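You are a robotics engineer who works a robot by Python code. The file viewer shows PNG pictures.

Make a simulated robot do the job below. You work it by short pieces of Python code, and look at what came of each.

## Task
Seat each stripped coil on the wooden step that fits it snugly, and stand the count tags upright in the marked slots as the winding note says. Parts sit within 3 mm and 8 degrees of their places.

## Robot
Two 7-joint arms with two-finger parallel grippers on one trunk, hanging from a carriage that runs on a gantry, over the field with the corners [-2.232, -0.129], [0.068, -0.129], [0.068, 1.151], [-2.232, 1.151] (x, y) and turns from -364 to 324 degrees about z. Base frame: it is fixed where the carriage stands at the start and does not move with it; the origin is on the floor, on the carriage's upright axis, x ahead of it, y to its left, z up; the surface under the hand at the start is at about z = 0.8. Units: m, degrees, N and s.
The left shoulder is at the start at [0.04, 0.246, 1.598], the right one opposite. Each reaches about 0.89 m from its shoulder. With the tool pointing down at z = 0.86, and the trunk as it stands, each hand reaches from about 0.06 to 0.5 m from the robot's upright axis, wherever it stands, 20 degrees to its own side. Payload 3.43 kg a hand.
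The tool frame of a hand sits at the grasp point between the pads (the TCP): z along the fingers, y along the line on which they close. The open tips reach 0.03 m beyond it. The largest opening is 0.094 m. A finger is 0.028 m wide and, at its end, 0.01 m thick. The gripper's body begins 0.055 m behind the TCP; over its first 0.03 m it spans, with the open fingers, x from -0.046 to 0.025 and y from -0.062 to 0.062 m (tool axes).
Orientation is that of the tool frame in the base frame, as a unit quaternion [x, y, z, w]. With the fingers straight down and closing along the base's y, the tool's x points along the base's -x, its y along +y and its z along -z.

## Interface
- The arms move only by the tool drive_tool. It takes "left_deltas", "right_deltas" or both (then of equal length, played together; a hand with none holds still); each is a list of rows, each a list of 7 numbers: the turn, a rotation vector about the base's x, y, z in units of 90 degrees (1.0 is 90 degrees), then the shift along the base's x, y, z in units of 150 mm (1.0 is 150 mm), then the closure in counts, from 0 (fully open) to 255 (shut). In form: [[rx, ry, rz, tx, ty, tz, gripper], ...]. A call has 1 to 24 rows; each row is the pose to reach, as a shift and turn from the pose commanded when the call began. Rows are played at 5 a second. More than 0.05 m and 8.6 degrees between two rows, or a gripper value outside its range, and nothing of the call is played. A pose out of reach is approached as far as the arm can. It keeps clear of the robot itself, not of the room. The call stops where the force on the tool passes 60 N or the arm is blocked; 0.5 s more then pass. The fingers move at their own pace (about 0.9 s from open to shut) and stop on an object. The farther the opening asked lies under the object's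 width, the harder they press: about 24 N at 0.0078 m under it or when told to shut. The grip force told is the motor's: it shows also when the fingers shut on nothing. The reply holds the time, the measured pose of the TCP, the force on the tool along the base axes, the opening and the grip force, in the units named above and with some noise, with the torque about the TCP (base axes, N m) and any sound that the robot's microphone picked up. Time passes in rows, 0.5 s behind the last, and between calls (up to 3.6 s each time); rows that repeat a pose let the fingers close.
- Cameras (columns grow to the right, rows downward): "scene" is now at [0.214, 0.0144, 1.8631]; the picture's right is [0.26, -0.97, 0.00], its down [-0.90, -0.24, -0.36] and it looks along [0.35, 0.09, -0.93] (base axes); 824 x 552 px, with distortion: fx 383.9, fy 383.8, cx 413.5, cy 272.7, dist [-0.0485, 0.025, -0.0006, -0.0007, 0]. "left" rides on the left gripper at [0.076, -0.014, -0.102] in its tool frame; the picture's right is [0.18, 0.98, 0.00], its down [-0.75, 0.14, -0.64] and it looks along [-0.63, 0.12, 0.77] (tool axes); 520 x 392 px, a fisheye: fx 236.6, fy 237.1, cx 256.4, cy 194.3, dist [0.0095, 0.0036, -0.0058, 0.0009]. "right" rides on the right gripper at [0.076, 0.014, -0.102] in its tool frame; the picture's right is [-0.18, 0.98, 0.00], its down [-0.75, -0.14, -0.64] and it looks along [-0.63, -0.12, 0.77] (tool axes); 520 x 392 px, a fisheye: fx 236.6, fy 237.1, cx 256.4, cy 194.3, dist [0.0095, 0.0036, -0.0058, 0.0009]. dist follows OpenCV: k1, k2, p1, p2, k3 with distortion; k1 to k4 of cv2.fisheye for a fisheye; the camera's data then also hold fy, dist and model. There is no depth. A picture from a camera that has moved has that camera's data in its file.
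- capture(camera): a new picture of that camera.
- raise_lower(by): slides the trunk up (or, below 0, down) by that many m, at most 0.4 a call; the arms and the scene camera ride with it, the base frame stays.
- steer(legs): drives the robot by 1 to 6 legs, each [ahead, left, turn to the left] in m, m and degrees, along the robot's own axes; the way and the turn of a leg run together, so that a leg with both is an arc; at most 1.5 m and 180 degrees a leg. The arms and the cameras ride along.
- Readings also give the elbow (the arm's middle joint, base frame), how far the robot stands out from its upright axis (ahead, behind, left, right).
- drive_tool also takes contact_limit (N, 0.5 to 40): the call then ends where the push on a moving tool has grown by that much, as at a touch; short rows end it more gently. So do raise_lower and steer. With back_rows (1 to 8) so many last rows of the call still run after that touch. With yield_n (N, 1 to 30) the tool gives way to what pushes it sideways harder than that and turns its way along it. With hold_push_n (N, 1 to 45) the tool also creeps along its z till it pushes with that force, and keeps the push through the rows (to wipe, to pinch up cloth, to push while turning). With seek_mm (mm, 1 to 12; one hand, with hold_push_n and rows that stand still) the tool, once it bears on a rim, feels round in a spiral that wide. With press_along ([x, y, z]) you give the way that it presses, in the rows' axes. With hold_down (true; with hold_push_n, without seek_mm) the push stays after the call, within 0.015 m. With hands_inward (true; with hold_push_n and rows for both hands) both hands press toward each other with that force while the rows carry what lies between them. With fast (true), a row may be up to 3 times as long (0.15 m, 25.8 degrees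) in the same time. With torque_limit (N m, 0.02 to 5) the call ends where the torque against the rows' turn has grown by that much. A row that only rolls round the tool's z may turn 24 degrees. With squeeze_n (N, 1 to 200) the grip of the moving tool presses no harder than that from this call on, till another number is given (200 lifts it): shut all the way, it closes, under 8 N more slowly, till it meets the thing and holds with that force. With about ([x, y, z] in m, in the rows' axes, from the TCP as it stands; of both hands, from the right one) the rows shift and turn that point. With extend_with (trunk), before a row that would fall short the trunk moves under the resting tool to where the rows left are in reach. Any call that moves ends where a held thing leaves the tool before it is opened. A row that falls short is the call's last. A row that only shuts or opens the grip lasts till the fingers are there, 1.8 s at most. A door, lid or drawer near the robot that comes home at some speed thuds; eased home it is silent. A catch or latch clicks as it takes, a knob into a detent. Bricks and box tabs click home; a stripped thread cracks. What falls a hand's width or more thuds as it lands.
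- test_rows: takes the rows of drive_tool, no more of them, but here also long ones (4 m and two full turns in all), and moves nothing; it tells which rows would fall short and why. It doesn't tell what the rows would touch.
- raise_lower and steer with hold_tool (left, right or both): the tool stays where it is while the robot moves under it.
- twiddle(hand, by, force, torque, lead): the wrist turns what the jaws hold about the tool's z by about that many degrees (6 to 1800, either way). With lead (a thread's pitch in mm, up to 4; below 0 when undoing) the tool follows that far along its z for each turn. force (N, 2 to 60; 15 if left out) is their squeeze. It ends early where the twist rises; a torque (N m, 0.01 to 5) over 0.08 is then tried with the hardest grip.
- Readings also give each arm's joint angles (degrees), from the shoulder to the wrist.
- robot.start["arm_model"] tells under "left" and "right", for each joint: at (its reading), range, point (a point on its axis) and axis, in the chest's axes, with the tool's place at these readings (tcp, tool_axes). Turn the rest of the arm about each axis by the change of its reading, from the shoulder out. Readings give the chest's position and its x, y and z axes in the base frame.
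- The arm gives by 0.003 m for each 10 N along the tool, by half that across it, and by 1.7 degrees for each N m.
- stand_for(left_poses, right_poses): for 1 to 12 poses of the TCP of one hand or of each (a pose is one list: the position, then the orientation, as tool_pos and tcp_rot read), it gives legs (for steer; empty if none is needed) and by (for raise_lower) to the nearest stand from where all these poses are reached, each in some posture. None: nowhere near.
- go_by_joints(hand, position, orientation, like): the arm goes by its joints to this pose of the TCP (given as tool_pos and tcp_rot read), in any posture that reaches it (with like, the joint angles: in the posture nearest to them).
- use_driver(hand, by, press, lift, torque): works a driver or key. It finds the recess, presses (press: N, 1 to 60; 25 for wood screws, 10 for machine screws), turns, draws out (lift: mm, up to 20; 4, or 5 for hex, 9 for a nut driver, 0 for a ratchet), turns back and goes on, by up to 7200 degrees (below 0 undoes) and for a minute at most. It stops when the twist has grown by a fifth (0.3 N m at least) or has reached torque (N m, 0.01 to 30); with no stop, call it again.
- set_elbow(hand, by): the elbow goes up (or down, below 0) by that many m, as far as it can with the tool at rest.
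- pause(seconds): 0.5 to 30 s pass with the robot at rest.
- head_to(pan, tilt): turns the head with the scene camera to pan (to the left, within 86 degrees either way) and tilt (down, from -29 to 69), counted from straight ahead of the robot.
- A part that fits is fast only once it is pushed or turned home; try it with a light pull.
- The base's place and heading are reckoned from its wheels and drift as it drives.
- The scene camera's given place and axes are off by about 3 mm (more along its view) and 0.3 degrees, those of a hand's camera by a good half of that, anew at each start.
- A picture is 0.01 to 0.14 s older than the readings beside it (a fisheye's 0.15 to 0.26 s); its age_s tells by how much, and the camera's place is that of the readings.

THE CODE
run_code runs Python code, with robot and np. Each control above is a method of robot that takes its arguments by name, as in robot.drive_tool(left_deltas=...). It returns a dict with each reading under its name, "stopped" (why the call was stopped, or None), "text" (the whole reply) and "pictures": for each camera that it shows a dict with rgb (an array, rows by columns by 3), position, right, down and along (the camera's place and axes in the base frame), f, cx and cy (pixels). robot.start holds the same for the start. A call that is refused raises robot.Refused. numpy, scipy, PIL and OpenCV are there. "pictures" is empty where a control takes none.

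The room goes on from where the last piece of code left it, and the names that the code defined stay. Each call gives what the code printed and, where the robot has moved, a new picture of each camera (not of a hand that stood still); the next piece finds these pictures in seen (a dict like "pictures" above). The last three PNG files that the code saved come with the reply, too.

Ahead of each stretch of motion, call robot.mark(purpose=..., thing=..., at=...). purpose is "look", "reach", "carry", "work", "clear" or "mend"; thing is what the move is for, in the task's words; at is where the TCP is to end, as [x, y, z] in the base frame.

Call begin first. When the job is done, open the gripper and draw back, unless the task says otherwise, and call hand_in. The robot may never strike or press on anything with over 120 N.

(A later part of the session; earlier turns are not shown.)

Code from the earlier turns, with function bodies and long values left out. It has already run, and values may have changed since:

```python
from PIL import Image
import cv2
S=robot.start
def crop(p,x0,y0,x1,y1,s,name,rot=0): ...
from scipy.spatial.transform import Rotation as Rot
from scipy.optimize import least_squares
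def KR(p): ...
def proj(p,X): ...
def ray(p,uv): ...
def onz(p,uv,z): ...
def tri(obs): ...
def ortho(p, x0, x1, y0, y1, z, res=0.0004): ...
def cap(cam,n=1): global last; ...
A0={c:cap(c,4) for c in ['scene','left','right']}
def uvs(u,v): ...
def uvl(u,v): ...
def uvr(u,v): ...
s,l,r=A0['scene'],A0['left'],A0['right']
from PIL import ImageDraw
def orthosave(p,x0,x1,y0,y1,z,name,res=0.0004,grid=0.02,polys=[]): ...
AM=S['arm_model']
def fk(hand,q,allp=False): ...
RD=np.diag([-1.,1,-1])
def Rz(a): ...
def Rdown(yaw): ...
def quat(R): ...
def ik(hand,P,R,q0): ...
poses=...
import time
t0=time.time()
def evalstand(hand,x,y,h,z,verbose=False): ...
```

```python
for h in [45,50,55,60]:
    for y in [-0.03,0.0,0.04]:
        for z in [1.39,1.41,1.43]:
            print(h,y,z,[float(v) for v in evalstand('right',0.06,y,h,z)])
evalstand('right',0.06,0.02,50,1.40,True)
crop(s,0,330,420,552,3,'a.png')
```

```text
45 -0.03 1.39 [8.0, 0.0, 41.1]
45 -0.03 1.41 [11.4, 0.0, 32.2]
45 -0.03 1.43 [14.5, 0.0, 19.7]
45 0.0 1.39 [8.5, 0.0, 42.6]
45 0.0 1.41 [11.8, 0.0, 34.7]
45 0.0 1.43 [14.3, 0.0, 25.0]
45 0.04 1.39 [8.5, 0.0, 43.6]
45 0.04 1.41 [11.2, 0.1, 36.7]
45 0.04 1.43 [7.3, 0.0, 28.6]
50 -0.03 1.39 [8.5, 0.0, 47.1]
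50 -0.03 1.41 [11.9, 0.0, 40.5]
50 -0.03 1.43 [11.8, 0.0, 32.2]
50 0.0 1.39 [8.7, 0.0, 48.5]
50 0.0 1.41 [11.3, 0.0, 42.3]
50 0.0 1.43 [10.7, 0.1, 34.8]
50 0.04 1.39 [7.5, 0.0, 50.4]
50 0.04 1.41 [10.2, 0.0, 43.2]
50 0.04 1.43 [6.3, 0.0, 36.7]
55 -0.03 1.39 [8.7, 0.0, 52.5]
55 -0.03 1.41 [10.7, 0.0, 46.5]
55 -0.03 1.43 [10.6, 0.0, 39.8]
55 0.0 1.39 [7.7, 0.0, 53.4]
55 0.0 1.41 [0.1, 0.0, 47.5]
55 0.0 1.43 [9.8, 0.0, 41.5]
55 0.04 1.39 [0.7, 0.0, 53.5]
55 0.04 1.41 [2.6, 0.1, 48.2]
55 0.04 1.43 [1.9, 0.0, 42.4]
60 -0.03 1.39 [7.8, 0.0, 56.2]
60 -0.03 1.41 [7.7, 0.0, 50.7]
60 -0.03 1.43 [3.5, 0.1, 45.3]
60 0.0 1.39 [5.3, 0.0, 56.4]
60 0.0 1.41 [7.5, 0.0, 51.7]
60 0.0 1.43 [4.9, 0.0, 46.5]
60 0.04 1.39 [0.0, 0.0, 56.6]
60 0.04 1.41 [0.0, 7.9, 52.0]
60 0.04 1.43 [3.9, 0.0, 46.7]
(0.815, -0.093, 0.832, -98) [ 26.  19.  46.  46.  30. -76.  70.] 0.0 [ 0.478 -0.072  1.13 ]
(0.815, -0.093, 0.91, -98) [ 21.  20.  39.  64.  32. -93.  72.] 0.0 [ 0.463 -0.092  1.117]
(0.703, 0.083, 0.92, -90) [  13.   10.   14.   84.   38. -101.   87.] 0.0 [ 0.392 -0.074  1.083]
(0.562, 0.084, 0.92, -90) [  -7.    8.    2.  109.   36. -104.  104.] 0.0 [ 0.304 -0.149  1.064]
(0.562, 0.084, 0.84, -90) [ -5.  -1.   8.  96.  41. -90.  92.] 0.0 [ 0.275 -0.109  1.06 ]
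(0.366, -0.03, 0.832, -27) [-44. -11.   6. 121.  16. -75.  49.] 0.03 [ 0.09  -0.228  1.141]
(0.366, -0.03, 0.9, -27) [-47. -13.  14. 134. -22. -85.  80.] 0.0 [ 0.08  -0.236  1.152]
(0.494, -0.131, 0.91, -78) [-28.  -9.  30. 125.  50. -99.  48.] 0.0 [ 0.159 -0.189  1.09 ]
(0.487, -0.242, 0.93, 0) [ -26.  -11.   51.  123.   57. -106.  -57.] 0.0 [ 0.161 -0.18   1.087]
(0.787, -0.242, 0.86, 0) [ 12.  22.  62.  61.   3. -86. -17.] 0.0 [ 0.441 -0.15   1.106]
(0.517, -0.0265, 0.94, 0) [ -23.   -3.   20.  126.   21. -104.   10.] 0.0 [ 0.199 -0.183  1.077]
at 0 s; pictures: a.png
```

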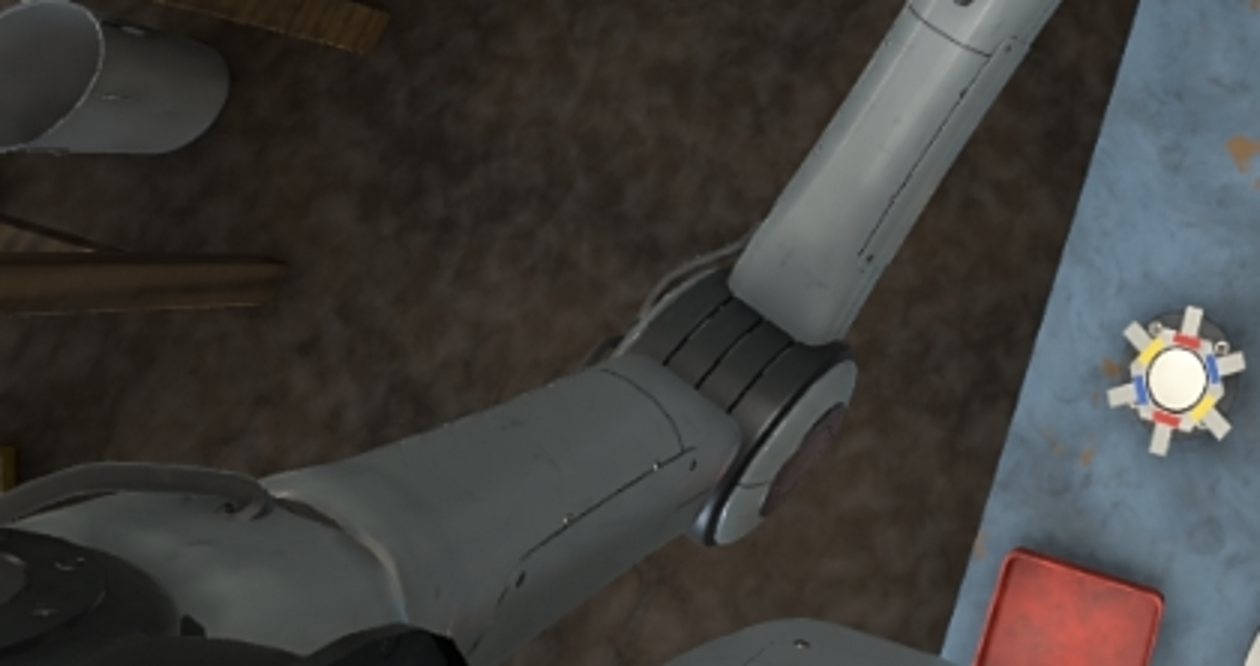

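```python
robot.mark(purpose="reach",thing="stripped coil for step R9",at=[0.59,0.174,1.11])
o=robot.steer(legs=[[0.0615,-0.0157,48]])
print(o['text'])
robot.mark(purpose="look",thing="stripped coils and wooden steps",at=list(o['right_tool_pos']))
o=robot.head_to(pan=-52,tilt=66)
print(o['text'])
def cap(cam,n=1):
    global last
    rs=[robot.capture(camera=cam) for i in range(n)]
    last=rs[-1]
    ps=[q['pictures'][cam] for q in rs]
    p=dict(ps[0]); p['rgb']=np.mean([q['rgb'].astype(float) for q in ps],0).round().astype(np.uint8)
    for k in ['position','right','down','along']: p[k]=np.mean([q[k] for q in ps],0)
    p['tcp']=np.array(o['right_tool_pos']); p['q']=np.array(o['right_tcp_rot']); p['w']=o['right_width']; p['j']=o['right_joint angles']
    return p
s1=cap('scene',4); r1=cap('right',4)
print(last.keys())
```

```text
time: 2.8
left_tool_pos: [0.2549, 0.4313, 1.1193]
left_tcp_rot: [-0.411, 0.912, 0.0, 0.0]
left_wrist_force: [0.4, 0.3, -0.1]
left_moment: [-0.03, 0.0, 0.01]
left_width: 0.094
left_finger_force: 0.1
left_joint angles: [4.8, -1.2, -16.0, 97.4, 0.7, -102.4, 15.3]
left_elbow: [-0.0467, 0.2386, 1.2626]
right_tool_pos: [0.59, 0.1805, 1.1137]
right_tcp_rot: [-0.411, 0.912, 0.0, 0.0]
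right_wrist_force: [0.2, 0.3, 0.8]
right_moment: [-0.01, 0.04, 0.02]
right_width: 0.0942
right_finger_force: 0.1
right_joint angles: [7.9, 0.9, 4.7, 92.7, 1.1, -100.7, -5.8]
right_elbow: [0.3299, -0.0666, 1.2685]
trunk travel left (down, up): [-0.751, 0.03]
robot x, y, heading: [0.0649, 0.0068, 48.6]
stands out: [0.523, 0.094, 0.305, 0.347]
chest position: [0.0606, 0.0108, 1.5983]
chest axes: [[0.6614, 0.75, 0.0], [-0.75, 0.6614, -0.0001], [-0.0001, 0.0001, 1.0]]
head pan, tilt: [14.9, 68.8]
time: 4.5
left_tool_pos: [0.2548, 0.4316, 1.1194]
left_tcp_rot: [-0.411, 0.912, 0.0, 0.0]
left_wrist_force: [-0.3, 0.7, -0.4]
left_moment: [-0.02, 0.0, -0.02]
left_width: 0.094
left_finger_force: 0.1
left_joint angles: [4.8, -1.2, -16.0, 97.4, 0.7, -102.4, 15.3]
left_elbow: [-0.0467, 0.2386, 1.2626]
right_tool_pos: [0.5898, 0.1809, 1.1137]
right_tcp_rot: [-0.411, 0.912, 0.0, 0.0]
right_wrist_force: [0.1, 0.0, 0.2]
right_moment: [-0.03, 0.0, 0.01]
right_width: 0.0942
right_finger_force: 0.0
right_joint angles: [7.9, 0.9, 4.7, 92.7, 1.1, -100.7, -5.8]
right_elbow: [0.3299, -0.0666, 1.2685]
trunk travel left (down, up): [-0.751, 0.03]
robot x, y, heading: [0.065, 0.0069, 48.6]
stands out: [0.523, 0.094, 0.305, 0.347]
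chest position: [0.0606, 0.0109, 1.5983]
chest axes: [[0.6611, 0.7503, 0.0], [-0.7503, 0.6611, 0.0], [0.0, 0.0, 1.0]]
head pan, tilt: [-51.9, 66.0]
dict_keys(['stopped', 'text', 'taken', 'pictures'])
at 5 s; pictures: scene, right, left
```

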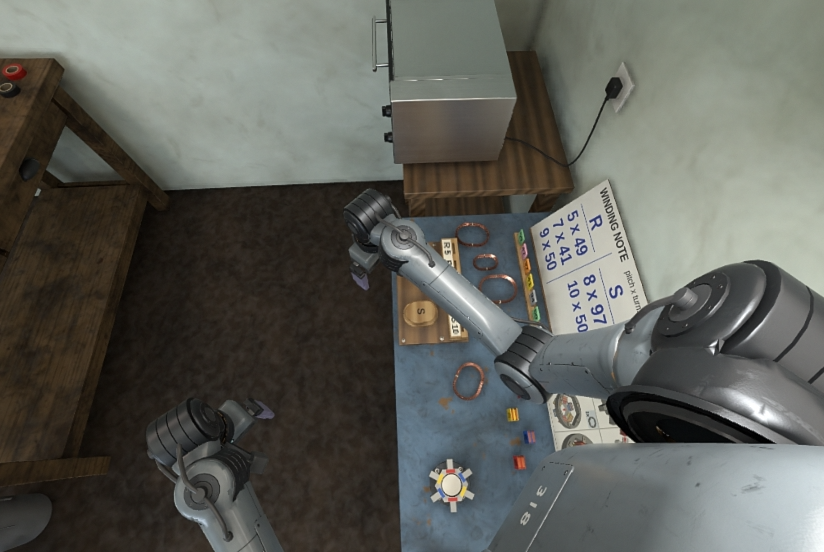

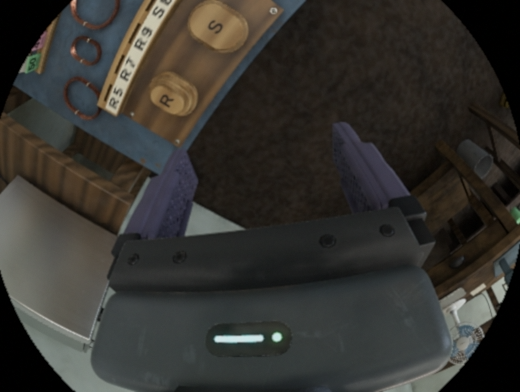

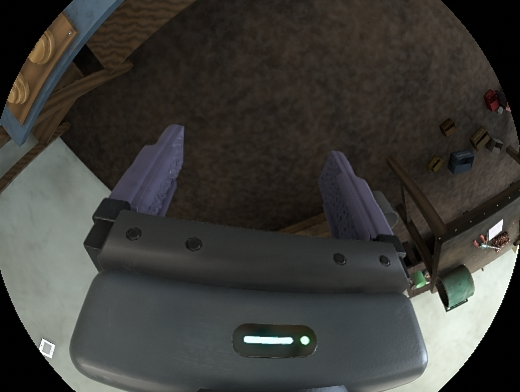

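```python
robot.mark(purpose="reach",thing="stripped coil for step R9",at=[0.59,0.181,0.924])
o=robot.raise_lower(by=-0.19)
print(o['text'])
s2=cap('scene',4); r2=cap('right',4)
print(r2['position'],r2['along'],r2['age_s'])
crop(r2,0,0,520,392,2.5,'a.png')
```

```text
time: 7.4
left_tool_pos: [0.2547, 0.4306, 0.9303]
left_tcp_rot: [-0.411, 0.912, 0.0, 0.0]
left_wrist_force: [0.4, 1.0, 0.7]
left_moment: [-0.01, -0.04, 0.0]
left_width: 0.094
left_finger_force: 0.2
left_joint angles: [4.9, -1.1, -16.3, 97.5, 1.4, -102.5, 14.9]
left_elbow: [-0.0495, 0.2355, 1.0765]
right_tool_pos: [0.5879, 0.181, 0.9229]
right_tcp_rot: [-0.411, 0.912, 0.0, 0.0]
right_wrist_force: [0.0, -0.7, -0.2]
right_moment: [-0.01, -0.01, -0.02]
right_width: 0.0942
right_finger_force: 0.1
right_joint angles: [7.9, 0.8, 4.7, 92.8, 0.9, -100.8, -5.7]
right_elbow: [0.3275, -0.0681, 1.0782]
trunk travel left (down, up): [-0.561, 0.22]
robot x, y, heading: [0.065, 0.0069, 48.6]
stands out: [0.523, 0.094, 0.305, 0.347]
chest position: [0.0599, 0.0117, 1.4076]
chest axes: [[0.6611, 0.7503, 0.0], [-0.7503, 0.6611, 0.0], [0.0, 0.0, 1.0]]
head pan, tilt: [-51.9, 66.0]
[0.5294 0.1316 1.0277] [ 0.5065  0.3944 -0.7666] 0.191
at 7 s; pictures: scene, right, left, a.png
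```

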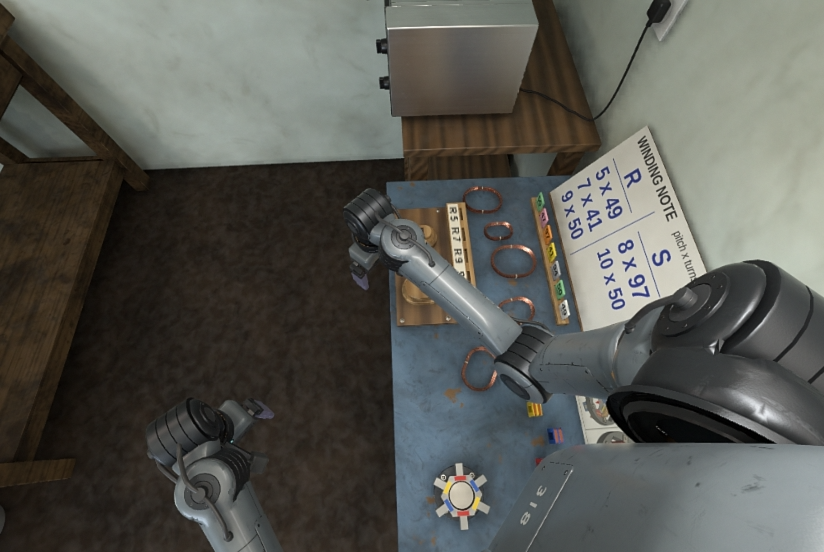

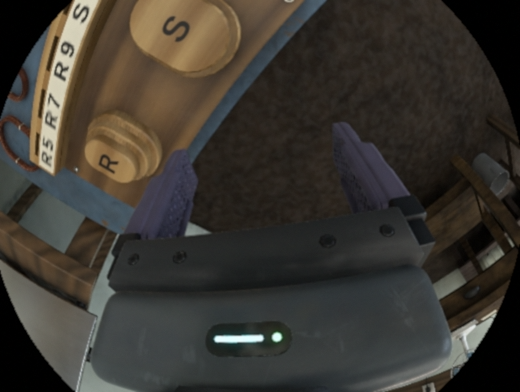

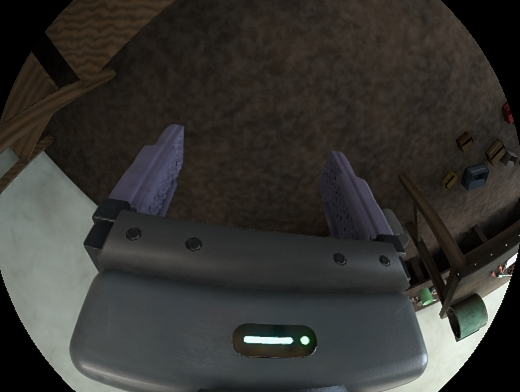

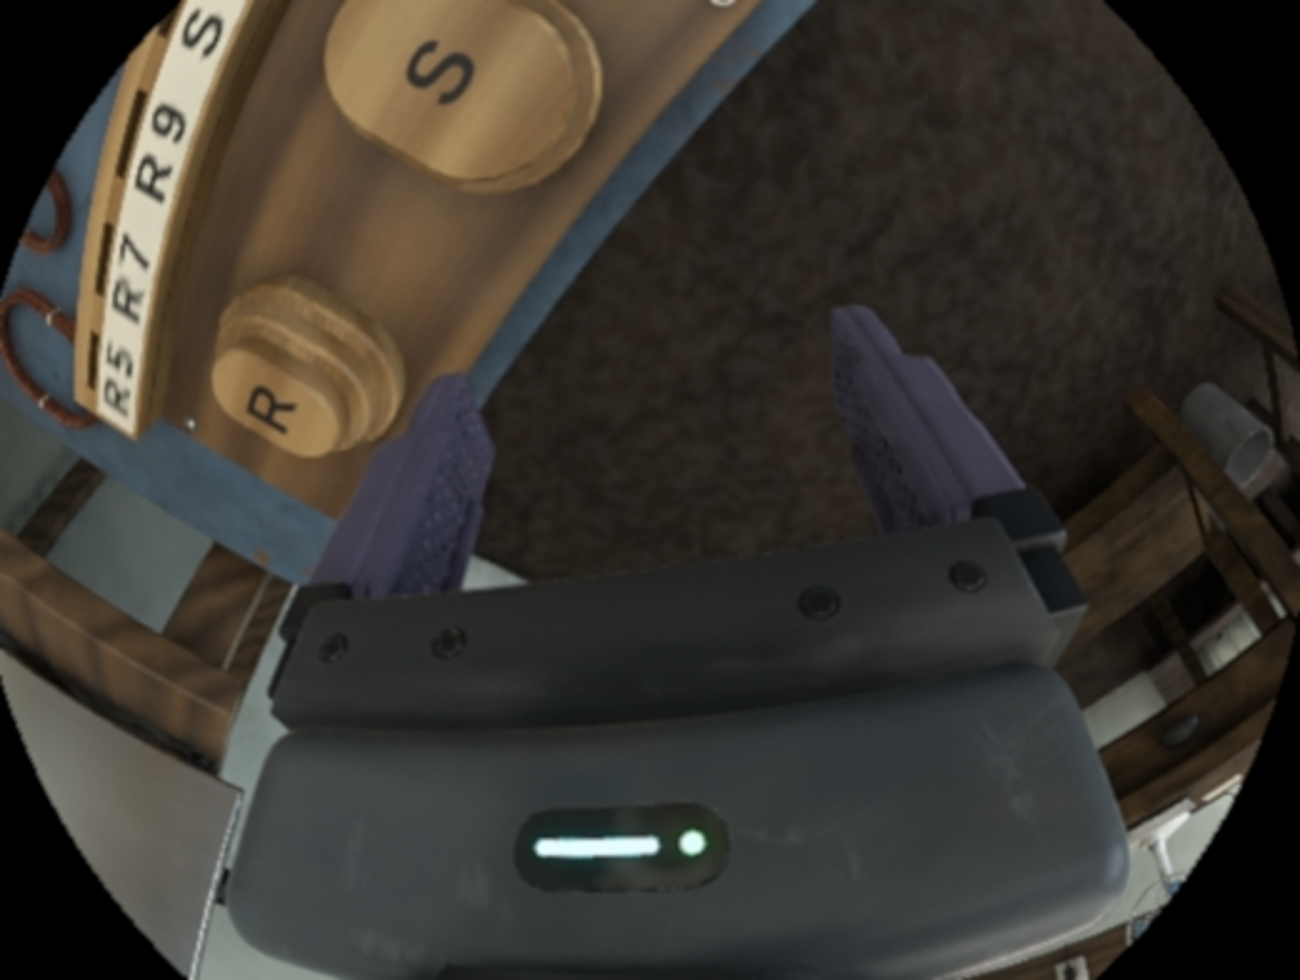

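```python
print(r1['position'],r2['position'],s1['position'],s2['position'])
K,R0c=KR(r)
Rtc=RD.T@R0c.T   # camera axes in tool frame (columns), from start
print(Rtc)
CT=np.array([0.0748,0.0134,0.0]); CT=np.array([0.076,0.014,-0.102])
def toolpose(p):
    K,R=KR(p); Rt=R.T@Rtc.T; return p['position']-Rt@CT,Rt
def yawof(Rt): 
    M=Rt@RD.T; return np.degrees(np.arctan2(M[1,0],M[0,0]))
for p in [r,r1,r2]:
    P,Rt=toolpose(p); print(P,yawof(Rt),Rt[:,2])
P,Rt=fk('right',r2['j']); print(Rz(48.6)@P+o['chest position'])
ims=[orthosave(p,0.46,0.88,-0.18,0.17,0.808,None,res=0.0005) for p in [s2,r1]]
def hcat(ims,name):
    W=sum(i.width for i in ims);H=max(i.height for i in ims); im=Image.new('RGB',(W,H));x=0
    for i in ims: im.paste(i,(x,0)); x+=i.width
    im.save(name)
hcat(ims,'a.png')
hcat([orthosave(p,0.5,0.80,-0.05,0.15,0.838,None,res=0.0004) for p in [r,r1,r2]],'b.png')
```

```text
[0.5289 0.1329 1.2163] [0.5294 0.1316 1.0277] [0.2247 0.1275 1.8659] [0.2247 0.1275 1.6759]
[[-0.1849 -0.7534 -0.631 ]
 [ 0.9827 -0.1418 -0.1188]
 [ 0.     -0.6421  0.7666]]
[ 0.4781 -0.2856  1.1138] -9.66378456213245e-15 [-0. -0. -1.]
[0.5896 0.1808 1.1143] 48.72398367491118 [-0.     -0.0002 -1.    ]
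[0.5902 0.1793 0.9257] 48.6040012497367 [ 0.0003 -0.0005 -1.    ]
[0.5885 0.181  0.923 ]
at 7 s; pictures: a.png, b.png
```

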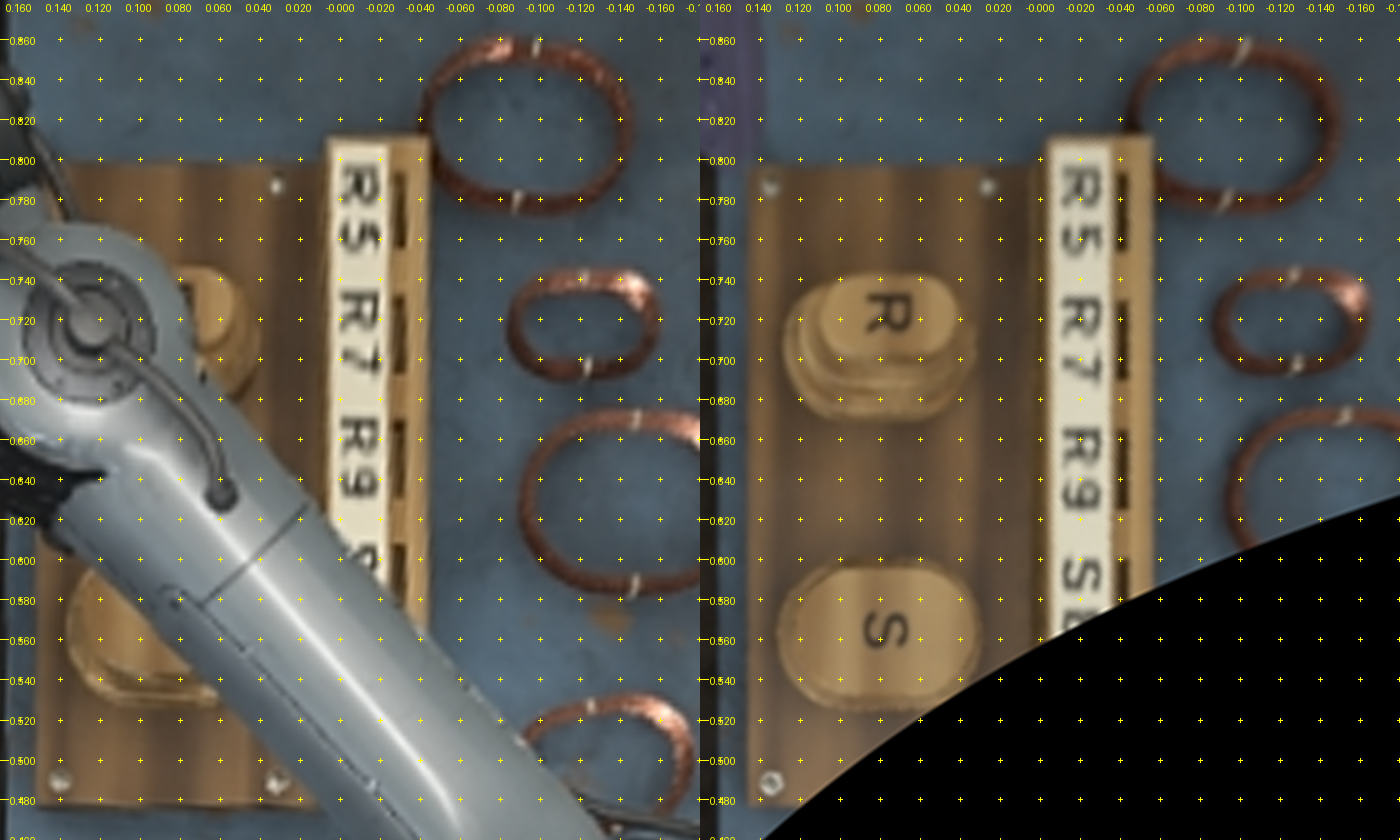

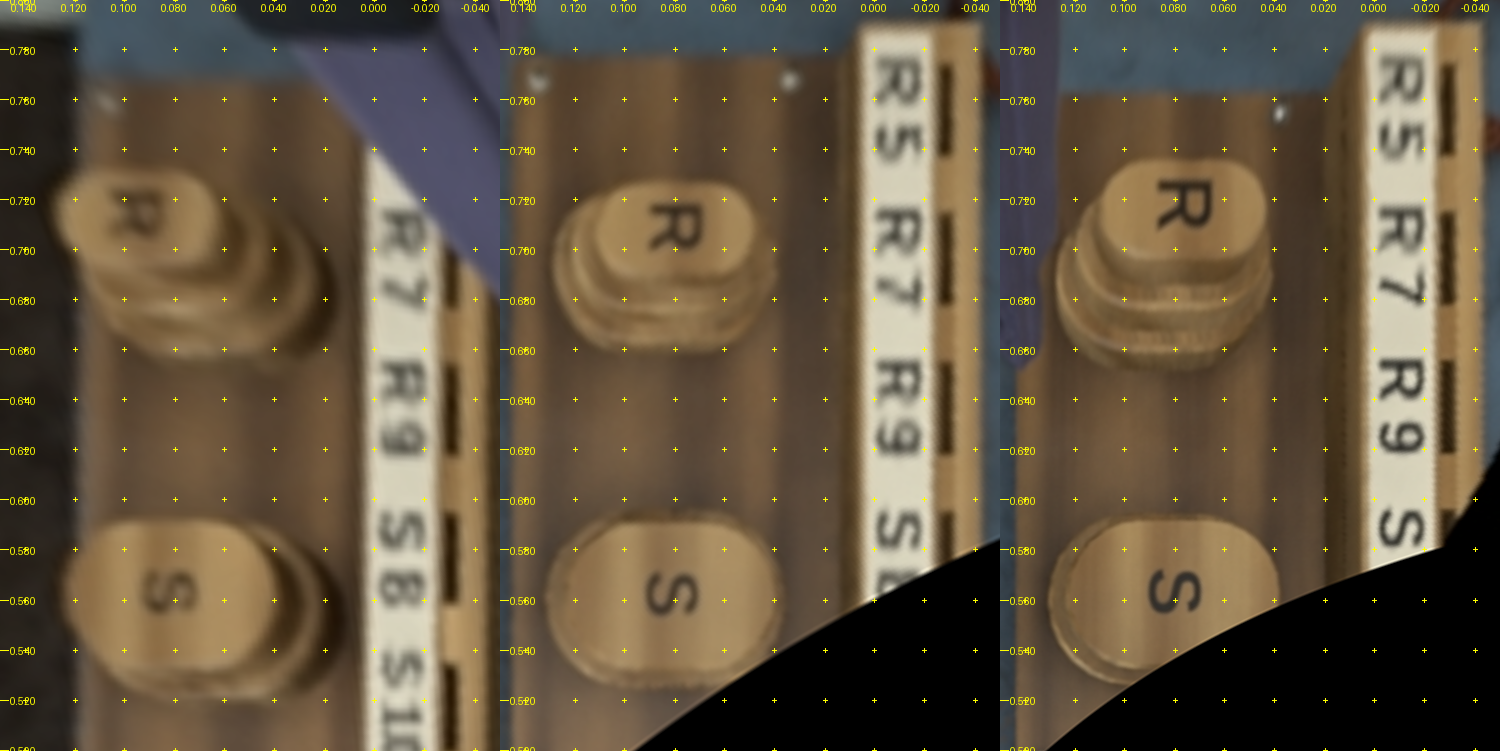

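```python
from scipy.interpolate import BSpline
cmd={'P':np.array([0.5892,0.1805,0.9238]),'R':Rdown(48.6),'g':0}
LOG=[]
def gcount(w): return float(np.clip(255*(1-w/0.0942),0,255))
def curve(pts,n=400):
    pts=np.array(pts,float); k=min(2,len(pts)-1); m=len(pts)
    t=np.r_[[0]*k,np.linspace(0,1,m-k+1),[1]*k]
    c=BSpline(t,pts,k)(np.linspace(0,1,n)); L=np.r_[0,np.cumsum(np.linalg.norm(np.diff(c,axis=0),axis=1))]
    return c,L
def plan(P,R=None,via=[],g=None,v=0.13,n=None,gspan=(0,0.8),rspan=(0,1)):
    R=cmd['R'] if R is None else R; g=cmd['g'] if g is None else g
    c,L=curve([cmd['P']]+list(via)+[P]); rv=Rot.from_matrix(R@cmd['R'].T).as_rotvec(); ang=np.degrees(np.linalg.norm(rv))
    if n is None: n=int(min(24,max(2,np.ceil(L[-1]/v*5),np.ceil(ang/5.0/(rspan[1]-rspan[0])))))
    out=[]
    for i in range(1,n+1):
        u=i/n; sfr=u*u*(3-2*u)
        p=np.array([np.interp(sfr*L[-1],L,c[:,k]) for k in range(3)]) if L[-1]>1e-9 else c[-1]
        ur=np.clip((u-rspan[0])/(rspan[1]-rspan[0]),0,1); ur=ur*ur*(3-2*ur)
        ug=np.clip((u-gspan[0])/(gspan[1]-gspan[0]),0,1)
        out.append((p,Rot.from_rotvec(rv*ur).as_matrix()@cmd['R'],cmd['g']+(g-cmd['g'])*ug))
    return out
def rows(tr):
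    return [[float(v) for v in np.r_[Rot.from_matrix(R@cmd['R'].T).as_rotvec()/(np.pi/2),(p-cmd['P'])/0.15,g]] for p,R,g in tr]
def brief(o):
    Rt=Rot.from_quat(o['right_tcp_rot']).as_matrix()
    print('t',o['time'],'stop',o['stopped'],'pos',o['right_tool_pos'],'cmd',cmd['P'],'yaw %.1f'%yawof(Rt),'z',Rt[:2,2],'F',o['right_wrist_force'],'M',o['right_moment'],'w',o['right_width'],'gf',o['right_finger_force'],'j',o['right_joint angles'],'chest',o['chest position'][2])
    known=('time','left_','right_tool','right_tcp','right_wrist_force:','right_moment','right_width','right_finger','right_joint','right_elbow','trunk','robot x','stands','chest','head')
    for ln in o['text'].split('\n'):
        if not ln.startswith(known): print('  >>',ln)
def play(tr,**kw):
    global o
    o=robot.drive_tool(right_deltas=rows(tr),**kw)
    cmd['P'],cmd['R'],cmd['g']=np.array(tr[-1][0]),tr[-1][1],tr[-1][2]
    if o['stopped']: cmd['P']=np.array(o['right_tool_pos'])
    LOG.append((cmd['P'].copy(),np.array(o['right_tool_pos']),o['stopped']))
    brief(o); return o
def hcap(n=4):
    p=cap('right',n); p['cmdP']=cmd['P'].copy(); p['cmdR']=cmd['R'].copy(); return p
tgt=[0.816,-0.096,0.882]
tr=plan(tgt,Rdown(83),via=[[0.80,-0.08,0.935]],v=0.14)
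print(robot.test_rows(right_deltas=rows(tr))['text'])
print(np.array([t[0] for t in tr]))
robot.mark(purpose="reach",thing="stripped coil for step R9",at=[0.816,-0.096,0.832])
play(tr)
r3=hcap(); print(toolpose(r3))
crop(r3,0,0,520,392,2.5,'a.png')
```

```text
right hand would fall short: row 4, 5, 6, 7, 8, 9, 10, 11, 12, 13, 14 (row 4: the arm would meet the robot's body; short by 0.029 m and 3.0 degrees; another posture of the arm reaches the last pose; with extend_with the robot looks for a place from which the rows are in reach)
[[ 0.5926  0.1763  0.924 ]
 [ 0.602   0.1647  0.9244]
 [ 0.6165  0.1468  0.925 ]
 [ 0.6351  0.1238  0.9255]
 [ 0.6567  0.0972  0.9258]
 [ 0.6804  0.0681  0.9254]
 [ 0.7051  0.0377  0.9243]
 [ 0.7298  0.0074  0.9221]
 [ 0.7534 -0.0215  0.9185]
 [ 0.775  -0.0477  0.9132]
 [ 0.7932 -0.0696  0.9059]
 [ 0.8068 -0.0856  0.8965]
 [ 0.8142 -0.0941  0.8866]
 [ 0.816  -0.096   0.882 ]]
t 9.6 stop None pos [0.615, 0.1463, 0.9245] cmd [ 0.816 -0.096  0.882] yaw 52.7 z [0.0009 0.0027] F [-0.1, 0.1, -0.2] M [-0.02, 0.0, 0.01] w 0.0942 gf 0.0 j [12.7, -4.6, 26.6, 89.5, -47.7, -103.1, 17.6] chest 1.4076
  >> right hand out of reach, approached as far as the arm can: row 4 (row 4: the arm would meet the robot's body; short by 0.03 m and 3.0 degrees)
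  >> right joints allow a turn about the tool's z of: [240.0, 0.0]
(array([0.616 , 0.1458, 0.9261]), array([[-0.6048, -0.7964,  0.0004],
       [-0.7964,  0.6048,  0.0038],
       [-0.0033,  0.002 , -1.    ]]))
at 10 s; pictures: scene, right, a.png
```

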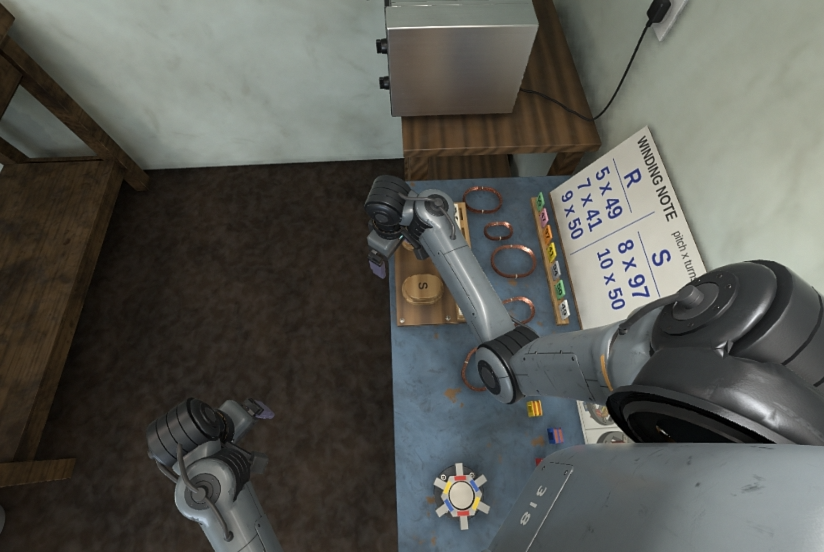

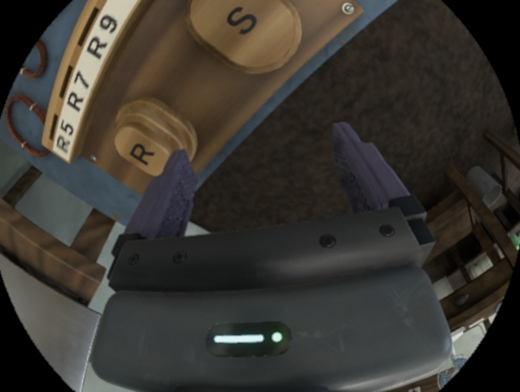

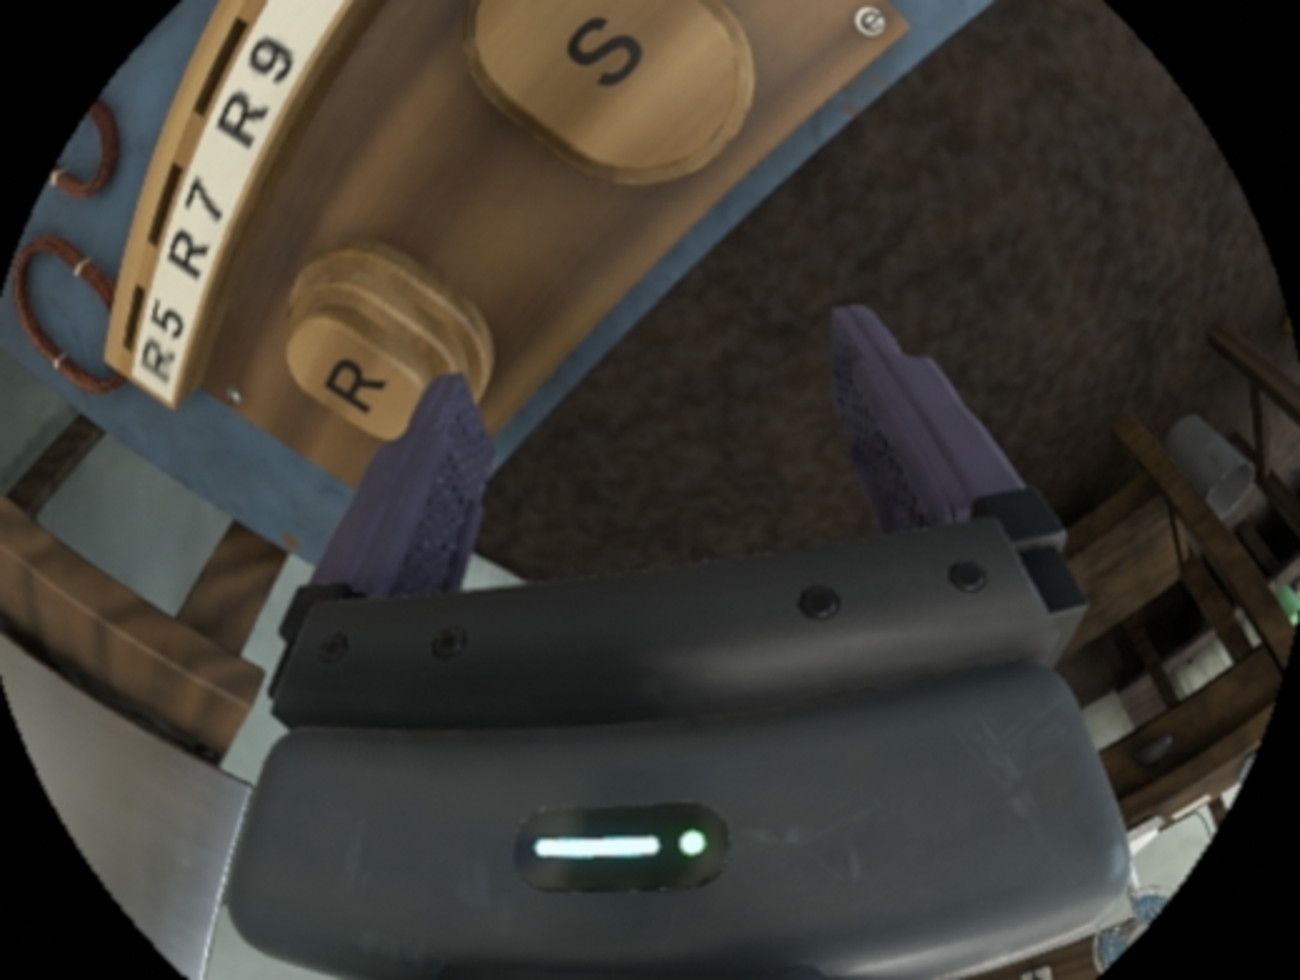

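```python
cmd['P']=tr[2][0].copy(); cmd['R']=tr[2][1].copy(); print(cmd['P'],yawof(cmd['R']))
r3['cmdP']=cmd['P'].copy(); r3['cmdR']=cmd['R'].copy()
print(o['text'])
def test(tr): 
    return robot.test_rows(right_deltas=rows(tr))['text']
y0=yawof(cmd['R'])
for name,d,dy in [('yaw+',[0,0,0],30),('yaw-',[0,0,0],-30),('+x',[0.08,0,0],0),('-x',[-0.08,0,0],0),('+y',[0,0.08,0],0),('-y',[0,-0.08,0],0),('+z',[0,0,0.03],0),('-z',[0,0,-0.05],0)]:
    print(name,test(plan(cmd['P']+d,Rdown(y0+dy),n=8)))
for yaw in [83,50,20,0,-40,-97]:
    print(yaw,test(plan(tgt,Rdown(yaw),via=[[0.80,-0.08,0.935]],n=24)))
print(robot.test_rows(right_deltas=rows(plan(tgt,Rdown(-97),via=[[0.80,-0.08,0.935]],n=24))))
```

```text
[0.6165 0.1468 0.925 ] 52.66180758017493
time: 9.6
left_tool_pos: [0.2544, 0.4306, 0.9299]
left_tcp_rot: [-0.411, 0.912, 0.0, 0.0]
left_wrist_force: [-0.4, 1.0, 0.2]
left_moment: [0.0, -0.01, 0.0]
left_width: 0.094
left_finger_force: 0.1
left_joint angles: [4.8, -1.1, -16.3, 97.5, 1.4, -102.4, 14.9]
left_elbow: [-0.0461, 0.2359, 1.0708]
right_tool_pos: [0.615, 0.1463, 0.9245]
right_tcp_rot: [-0.444, 0.896, 0.001, 0.001]
right_wrist_force: [-0.1, 0.1, -0.2]
right_moment: [-0.02, 0.0, 0.01]
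right_width: 0.0942
right_finger_force: 0.0
right_joint angles: [12.7, -4.6, 26.6, 89.5, -47.7, -103.1, 17.6]
right_elbow: [0.3295, -0.0398, 1.0823]
right hand out of reach, approached as far as the arm can: row 4 (row 4: the arm would meet the robot's body; short by 0.03 m and 3.0 degrees)
right joints allow a turn about the tool's z of: [240.0, 0.0]
trunk travel left (down, up): [-0.561, 0.22]
robot x, y, heading: [0.065, 0.0069, 48.6]
stands out: [0.519, 0.094, 0.305, 0.408]
chest position: [0.0597, 0.0118, 1.4076]
chest axes: [[0.6611, 0.7503, 0.0], [-0.7503, 0.6611, 0.0002], [0.0001, -0.0001, 1.0]]
head pan, tilt: [-51.9, 66.0]
yaw+ right hand would fall short: row 2, 3, 4, 5, 6, 7, 8 (row 2: the arm would meet the robot's body; short by 0.001 m and 5.0 degrees; another posture of the arm reaches the last pose; with extend_with the robot looks for a place from which the rows are in reach)
yaw- every row is in reach
+x every row is in reach
-x right hand would fall short: row 2, 3, 4, 5, 6, 7, 8 (row 2: the arm would meet the robot's body; short by 0.012 m and 0.0 degrees; another posture of the arm reaches the last pose; with extend_with the robot looks for a place from which the rows are in reach)
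+y every row is in reach
-y right hand would fall short: row 2, 3, 4, 5, 6, 7, 8 (row 2: the arm would meet the robot's body; short by 0.012 m and 0.0 degrees; another posture of the arm reaches the last pose; with extend_with the robot looks for a place from which the rows are in reach)
+z right hand would fall short: row 2, 3, 4, 5, 6, 7, 8 (row 2: the arm would meet the robot's body; short by 0.005 m and 0.0 degrees; another posture of the arm reaches the last pose; with extend_with the robot looks for a place from which the rows are in reach)
-z every row is in reach
83 right hand would fall short: row 2, 3, 4, 5, 6, 7, 8, 9, 10, 11, 12, 13, 14, 15, 16, 17, 18, 19, 20, 21, 22, 23, 24 (row 2: the arm would meet the robot's body; short by 0.006 m and 1.0 degrees; another posture of the arm reaches the last pose; with extend_with the robot looks for a place from which the rows are in reach)
50 right hand would fall short: row 2, 3, 4, 5, 6, 7, 8, 9, 10, 11, 12, 13, 14, 15, 16, 17, 18, 19, 20, 21, 22 (row 2: the arm would meet the robot's body; short by 0.006 m and 0.0 degrees; another posture of the arm reaches the last pose; with extend_with the robot looks for a place from which the rows are in reach)
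20 right hand would fall short: row 4, 5, 6, 7, 8, 9, 10, 11, 12, 13, 14 (row 4: the arm would meet the robot's body; short by 0.009 m and 1.0 degrees; another posture of the arm reaches the last pose; with extend_with the robot looks for a place from which the rows are in reach)
0 every row is in reach
-40 every row is in reach
-97 every row is in reach
{'stopped': None, 'text': 'every row is in reach', 'every row is in reach': '', 'pictures': {}}
at 10 s; pictures: scene
```

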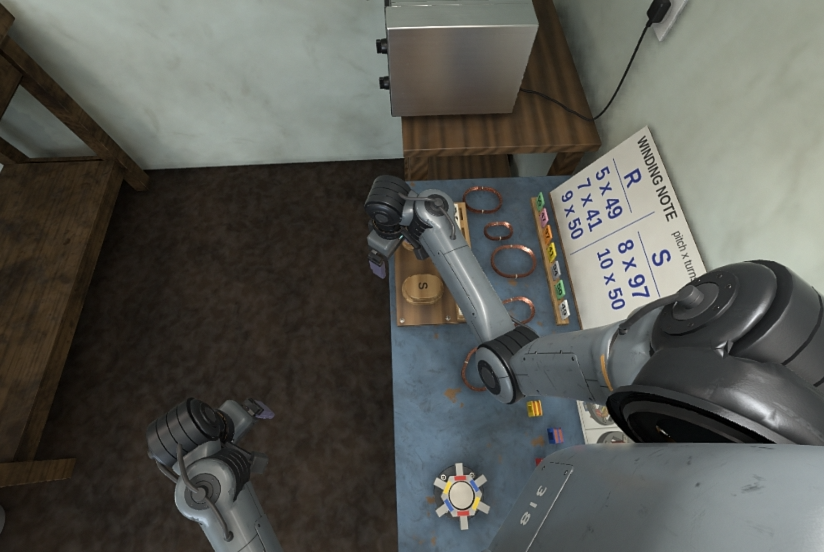

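```python
def seq(L): return [(np.array(p[:3]),Rdown(p[3]),0) for p in L]
def rows_long(L):
    y0=yawof(cmd['R'])
    return [[0,0,(p[3]-y0)/90]+[float(v) for v in (np.array(p[:3])-cmd['P'])/0.15]+[0] for p in L]
def testL(L): return robot.test_rows(right_deltas=rows_long(L))['text']
CO={'A':(0.816,-0.096,-97),'D':(0.495,-0.133,-78),'B':(0.717,-0.124,-90),'C':(0.628,-0.149,-90),'E':(0.367,-0.032,-27)}
FR=(0.703,0.081); FS=(0.563,0.082)
def pick(c): x,y,a=CO[c]; return [(x,y,0.89,a),(x,y,0.832,a),(x,y,0.89,a)]
def put(F): return [(F[0],F[1],0.90,-90),(F[0],F[1],0.845,-90),(F[0],F[1],0.90,-90)]
print(testL(pick('A')+put(FR)+pick('D')+put(FR)+pick('B')+put(FR)+pick('C')+put(FS)))
print(testL(pick('A')+put(FR)+pick('C')+put(FS)+pick('E')+put(FS)))
def tg(x,xs): return [(x,-0.242,0.90,0),(x,-0.242,0.86,0),(x,-0.242,0.90,0),(xs,-0.028,0.92,0),(xs,-0.028,0.88,0),(xs,-0.028,0.92,0)]
print(testL(pick('A')[:1]+put(FS)[:1]+tg(0.487,0.757)+tg(0.787,0.637)+tg(0.537,0.517)))
```

```text
right hand would fall short: row 7, 8 (row 7: the arm would meet the robot's body; short by 0.058 m and 2.0 degrees; another posture of the arm reaches the last pose; with extend_with the robot looks for a place from which the rows are in reach)
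every row is in reach
right hand would fall short: row 3, 4, 6, 16 (row 3: the arm would meet the robot's body; short by 0.178 m and 48.0 degrees; another posture of the arm reaches the last pose; with extend_with the robot looks for a place from which the rows are in reach)
at 10 s; pictures: scene
```

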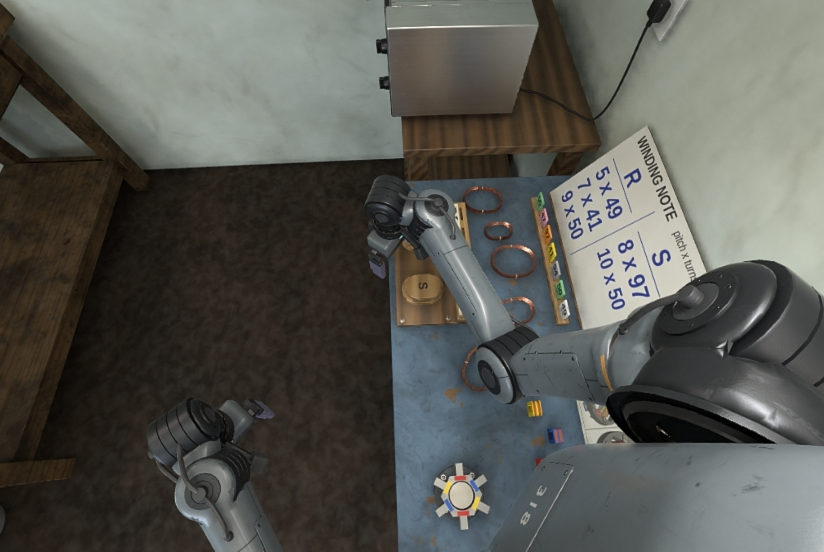

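```python
def go(tr,**kw):
    t=test(tr)
    if 'every row is in reach' not in t: raise RuntimeError(t)
    return play(tr,**kw)
tr=plan(tgt,Rdown(-97),via=[[0.80,-0.08,0.935]],n=24)
y0=yawof(cmd['R'])
w=np.minimum(1,np.minimum(np.arange(1,25)/2.5,np.arange(24,0,-1)/4)); w=np.cumsum(w)/w.sum()
tr=[(t[0],Rdown(y0+(-97-y0)*w[i]),0) for i,t in enumerate(tr)]
robot.mark(purpose="reach",thing="stripped coil for step R9",at=[0.816,-0.096,0.832])
go(tr)
r4=hcap(); print(toolpose(r4))
crop(r4,0,0,520,392,2.5,'a.png')
```

```text
t 14.7 stop None pos [0.8147, -0.0959, 0.8812] cmd [ 0.816 -0.096  0.882] yaw -96.9 z [0.0002 0.0028] F [-0.4, 0.8, -0.3] M [0.01, 0.01, 0.02] w 0.0942 gf 0.1 j [21.1, 19.0, 41.8, 58.4, 8.6, -86.5, 91.8] chest 1.4077
  >> right joints allow a turn about the tool's z of: [210.0, -360.0]
(array([ 0.8168, -0.096 ,  0.8814]), array([[ 0.1197,  0.9928, -0.001 ],
       [ 0.9928, -0.1197,  0.0038],
       [ 0.0037, -0.0015, -1.    ]]))
at 15 s; pictures: scene, right, a.png
```

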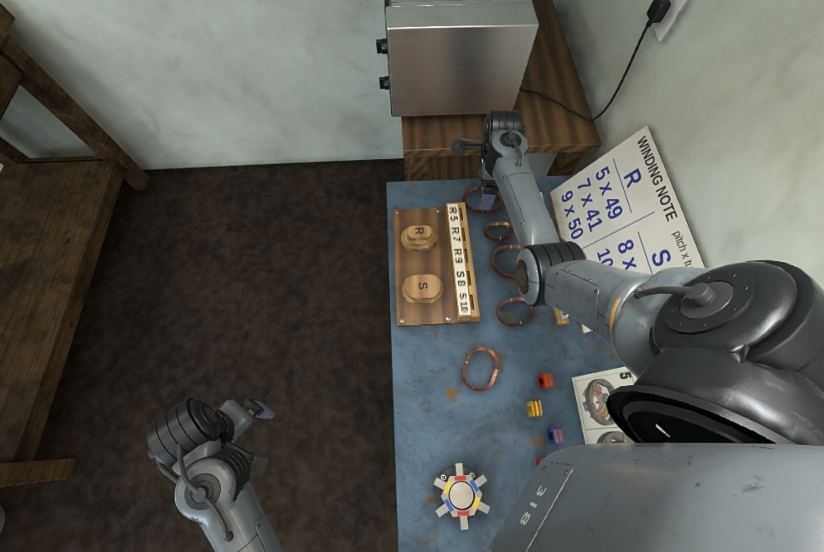

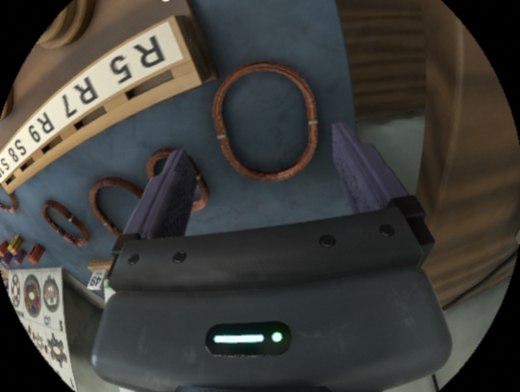

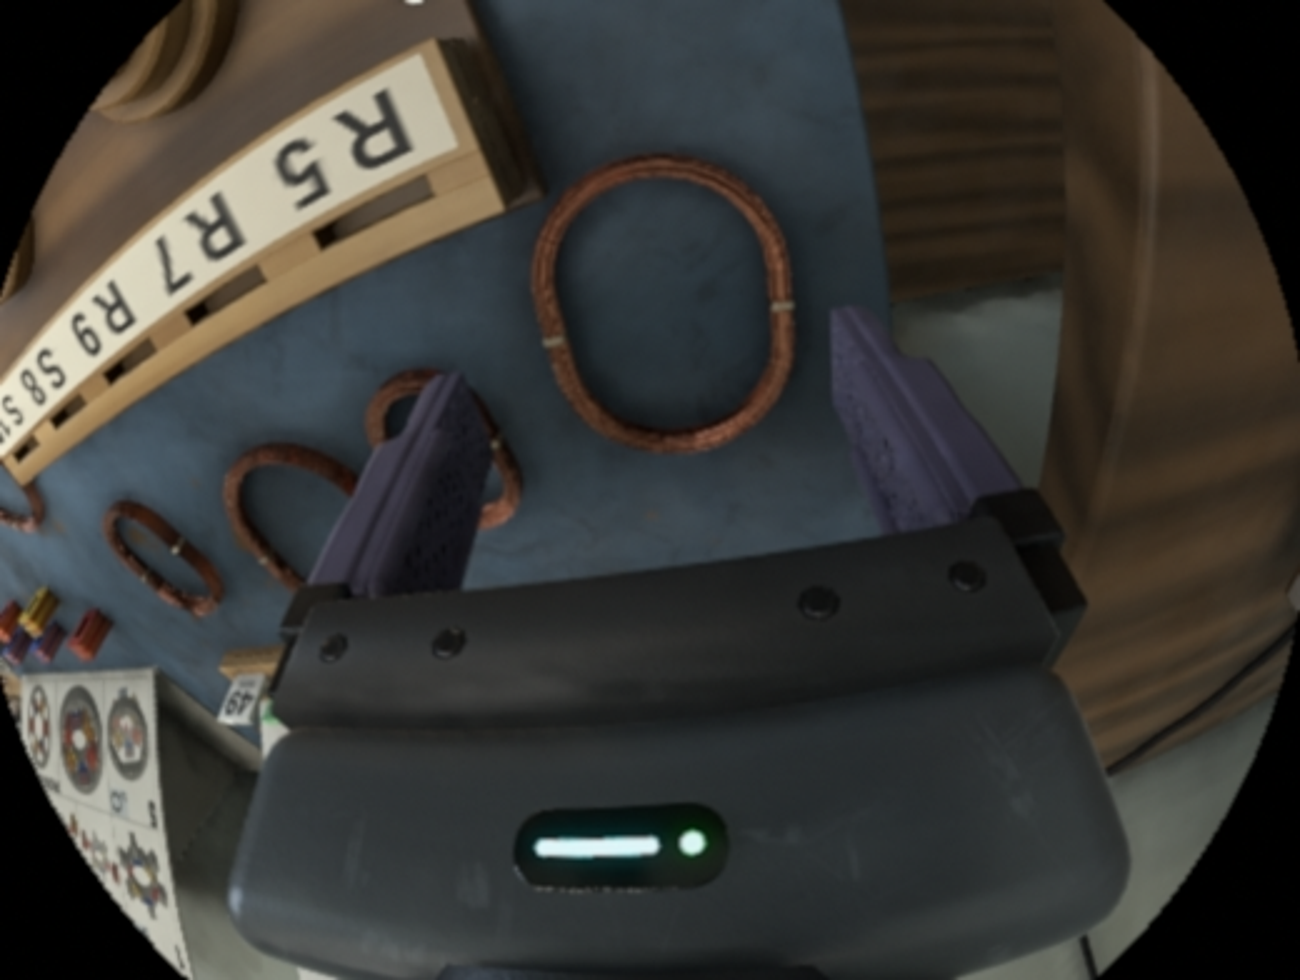

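```python
s4=cap('scene',4)
def withpose(p,P,Rt):
    q=dict(p); Rc=Rt@Rtc
    q['position']=np.array(P)+Rt@CT; q['right'],q['down'],q['along']=Rc[:,0],Rc[:,1],Rc[:,2]; return q
def intool(p): return withpose(p,[0,0,0],np.eye(3))
def overlay(p,polys,box,sc,name=None,gain=1.0):
    x0,y0,x1,y1=box
    rgb=np.clip(p['rgb'].astype(float)*gain,0,255).astype(np.uint8)
    im=Image.fromarray(rgb).crop(box).resize((int((x1-x0)*sc),int((y1-y0)*sc)),Image.BICUBIC); d=ImageDraw.Draw(im)
    cols=['lime','cyan','yellow','magenta','red','white']
    for i,P in enumerate(polys):
        uv=(proj(p,P)+0.5-[x0,y0])*sc-0.5
        d.line([tuple(u) for u in uv],fill=cols[i%6])
    if name: im.save(name)
    return im
pt=intool(r4)
def fing(sg,w=0.0942,hw=0.014,z=0.03): return np.array([[hw,sg*w/2,-0.02],[hw,sg*w/2,z],[-hw,sg*w/2,z],[-hw,sg*w/2,-0.02]])
hcat([overlay(pt,[fing(-1)],(130,130,220,250),8,gain=1.8),overlay(pt,[fing(1)],(315,105,405,225),8,gain=1.8)],'a.png')
def stadium(cx,cy,ang,rad,hl,z,n=96,normals=False):
    # ang: direction of the short axis (deg from +x); hl: half of the straight length
    per=2*np.pi*rad+4*hl; out=[];nr=[]
    na=int(n*0.4); ns=(n-2*na)//2
    for sg in [1,-1]:
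        for t in (np.arange(ns)+0.5)/ns: out.append([sg*rad,sg*(-hl+2*hl*t)]); nr.append([sg,0])
        for t in (np.arange(na)+0.5)/na*np.pi: out.append([sg*rad*np.cos(t),sg*(hl+rad*np.sin(t))]); nr.append([sg*np.cos(t),sg*np.sin(t)])
    R2=Rz(ang)[:2,:2]; out=np.array(out)@R2.T+[cx,cy]; nr=np.array(nr)@R2.T
    P=np.c_[out,np.full(len(out),z)]
    return (P,np.c_[nr,np.zeros(len(nr))]) if normals else np.vstack([P,P[:1]])
r4c=withpose(r4,r4['cmdP'],toolpose(r4)[1])
orthosave(r4c,0.68,0.88,-0.17,0.0,0.804,'b.png',res=0.0002,grid=0.01)
orthosave(r4c,0.60,0.82,-0.07,0.03,0.838,'c.png',res=0.0002,grid=0.01)
```

```text
at 15 s; pictures: a.png, b.png, c.png
```

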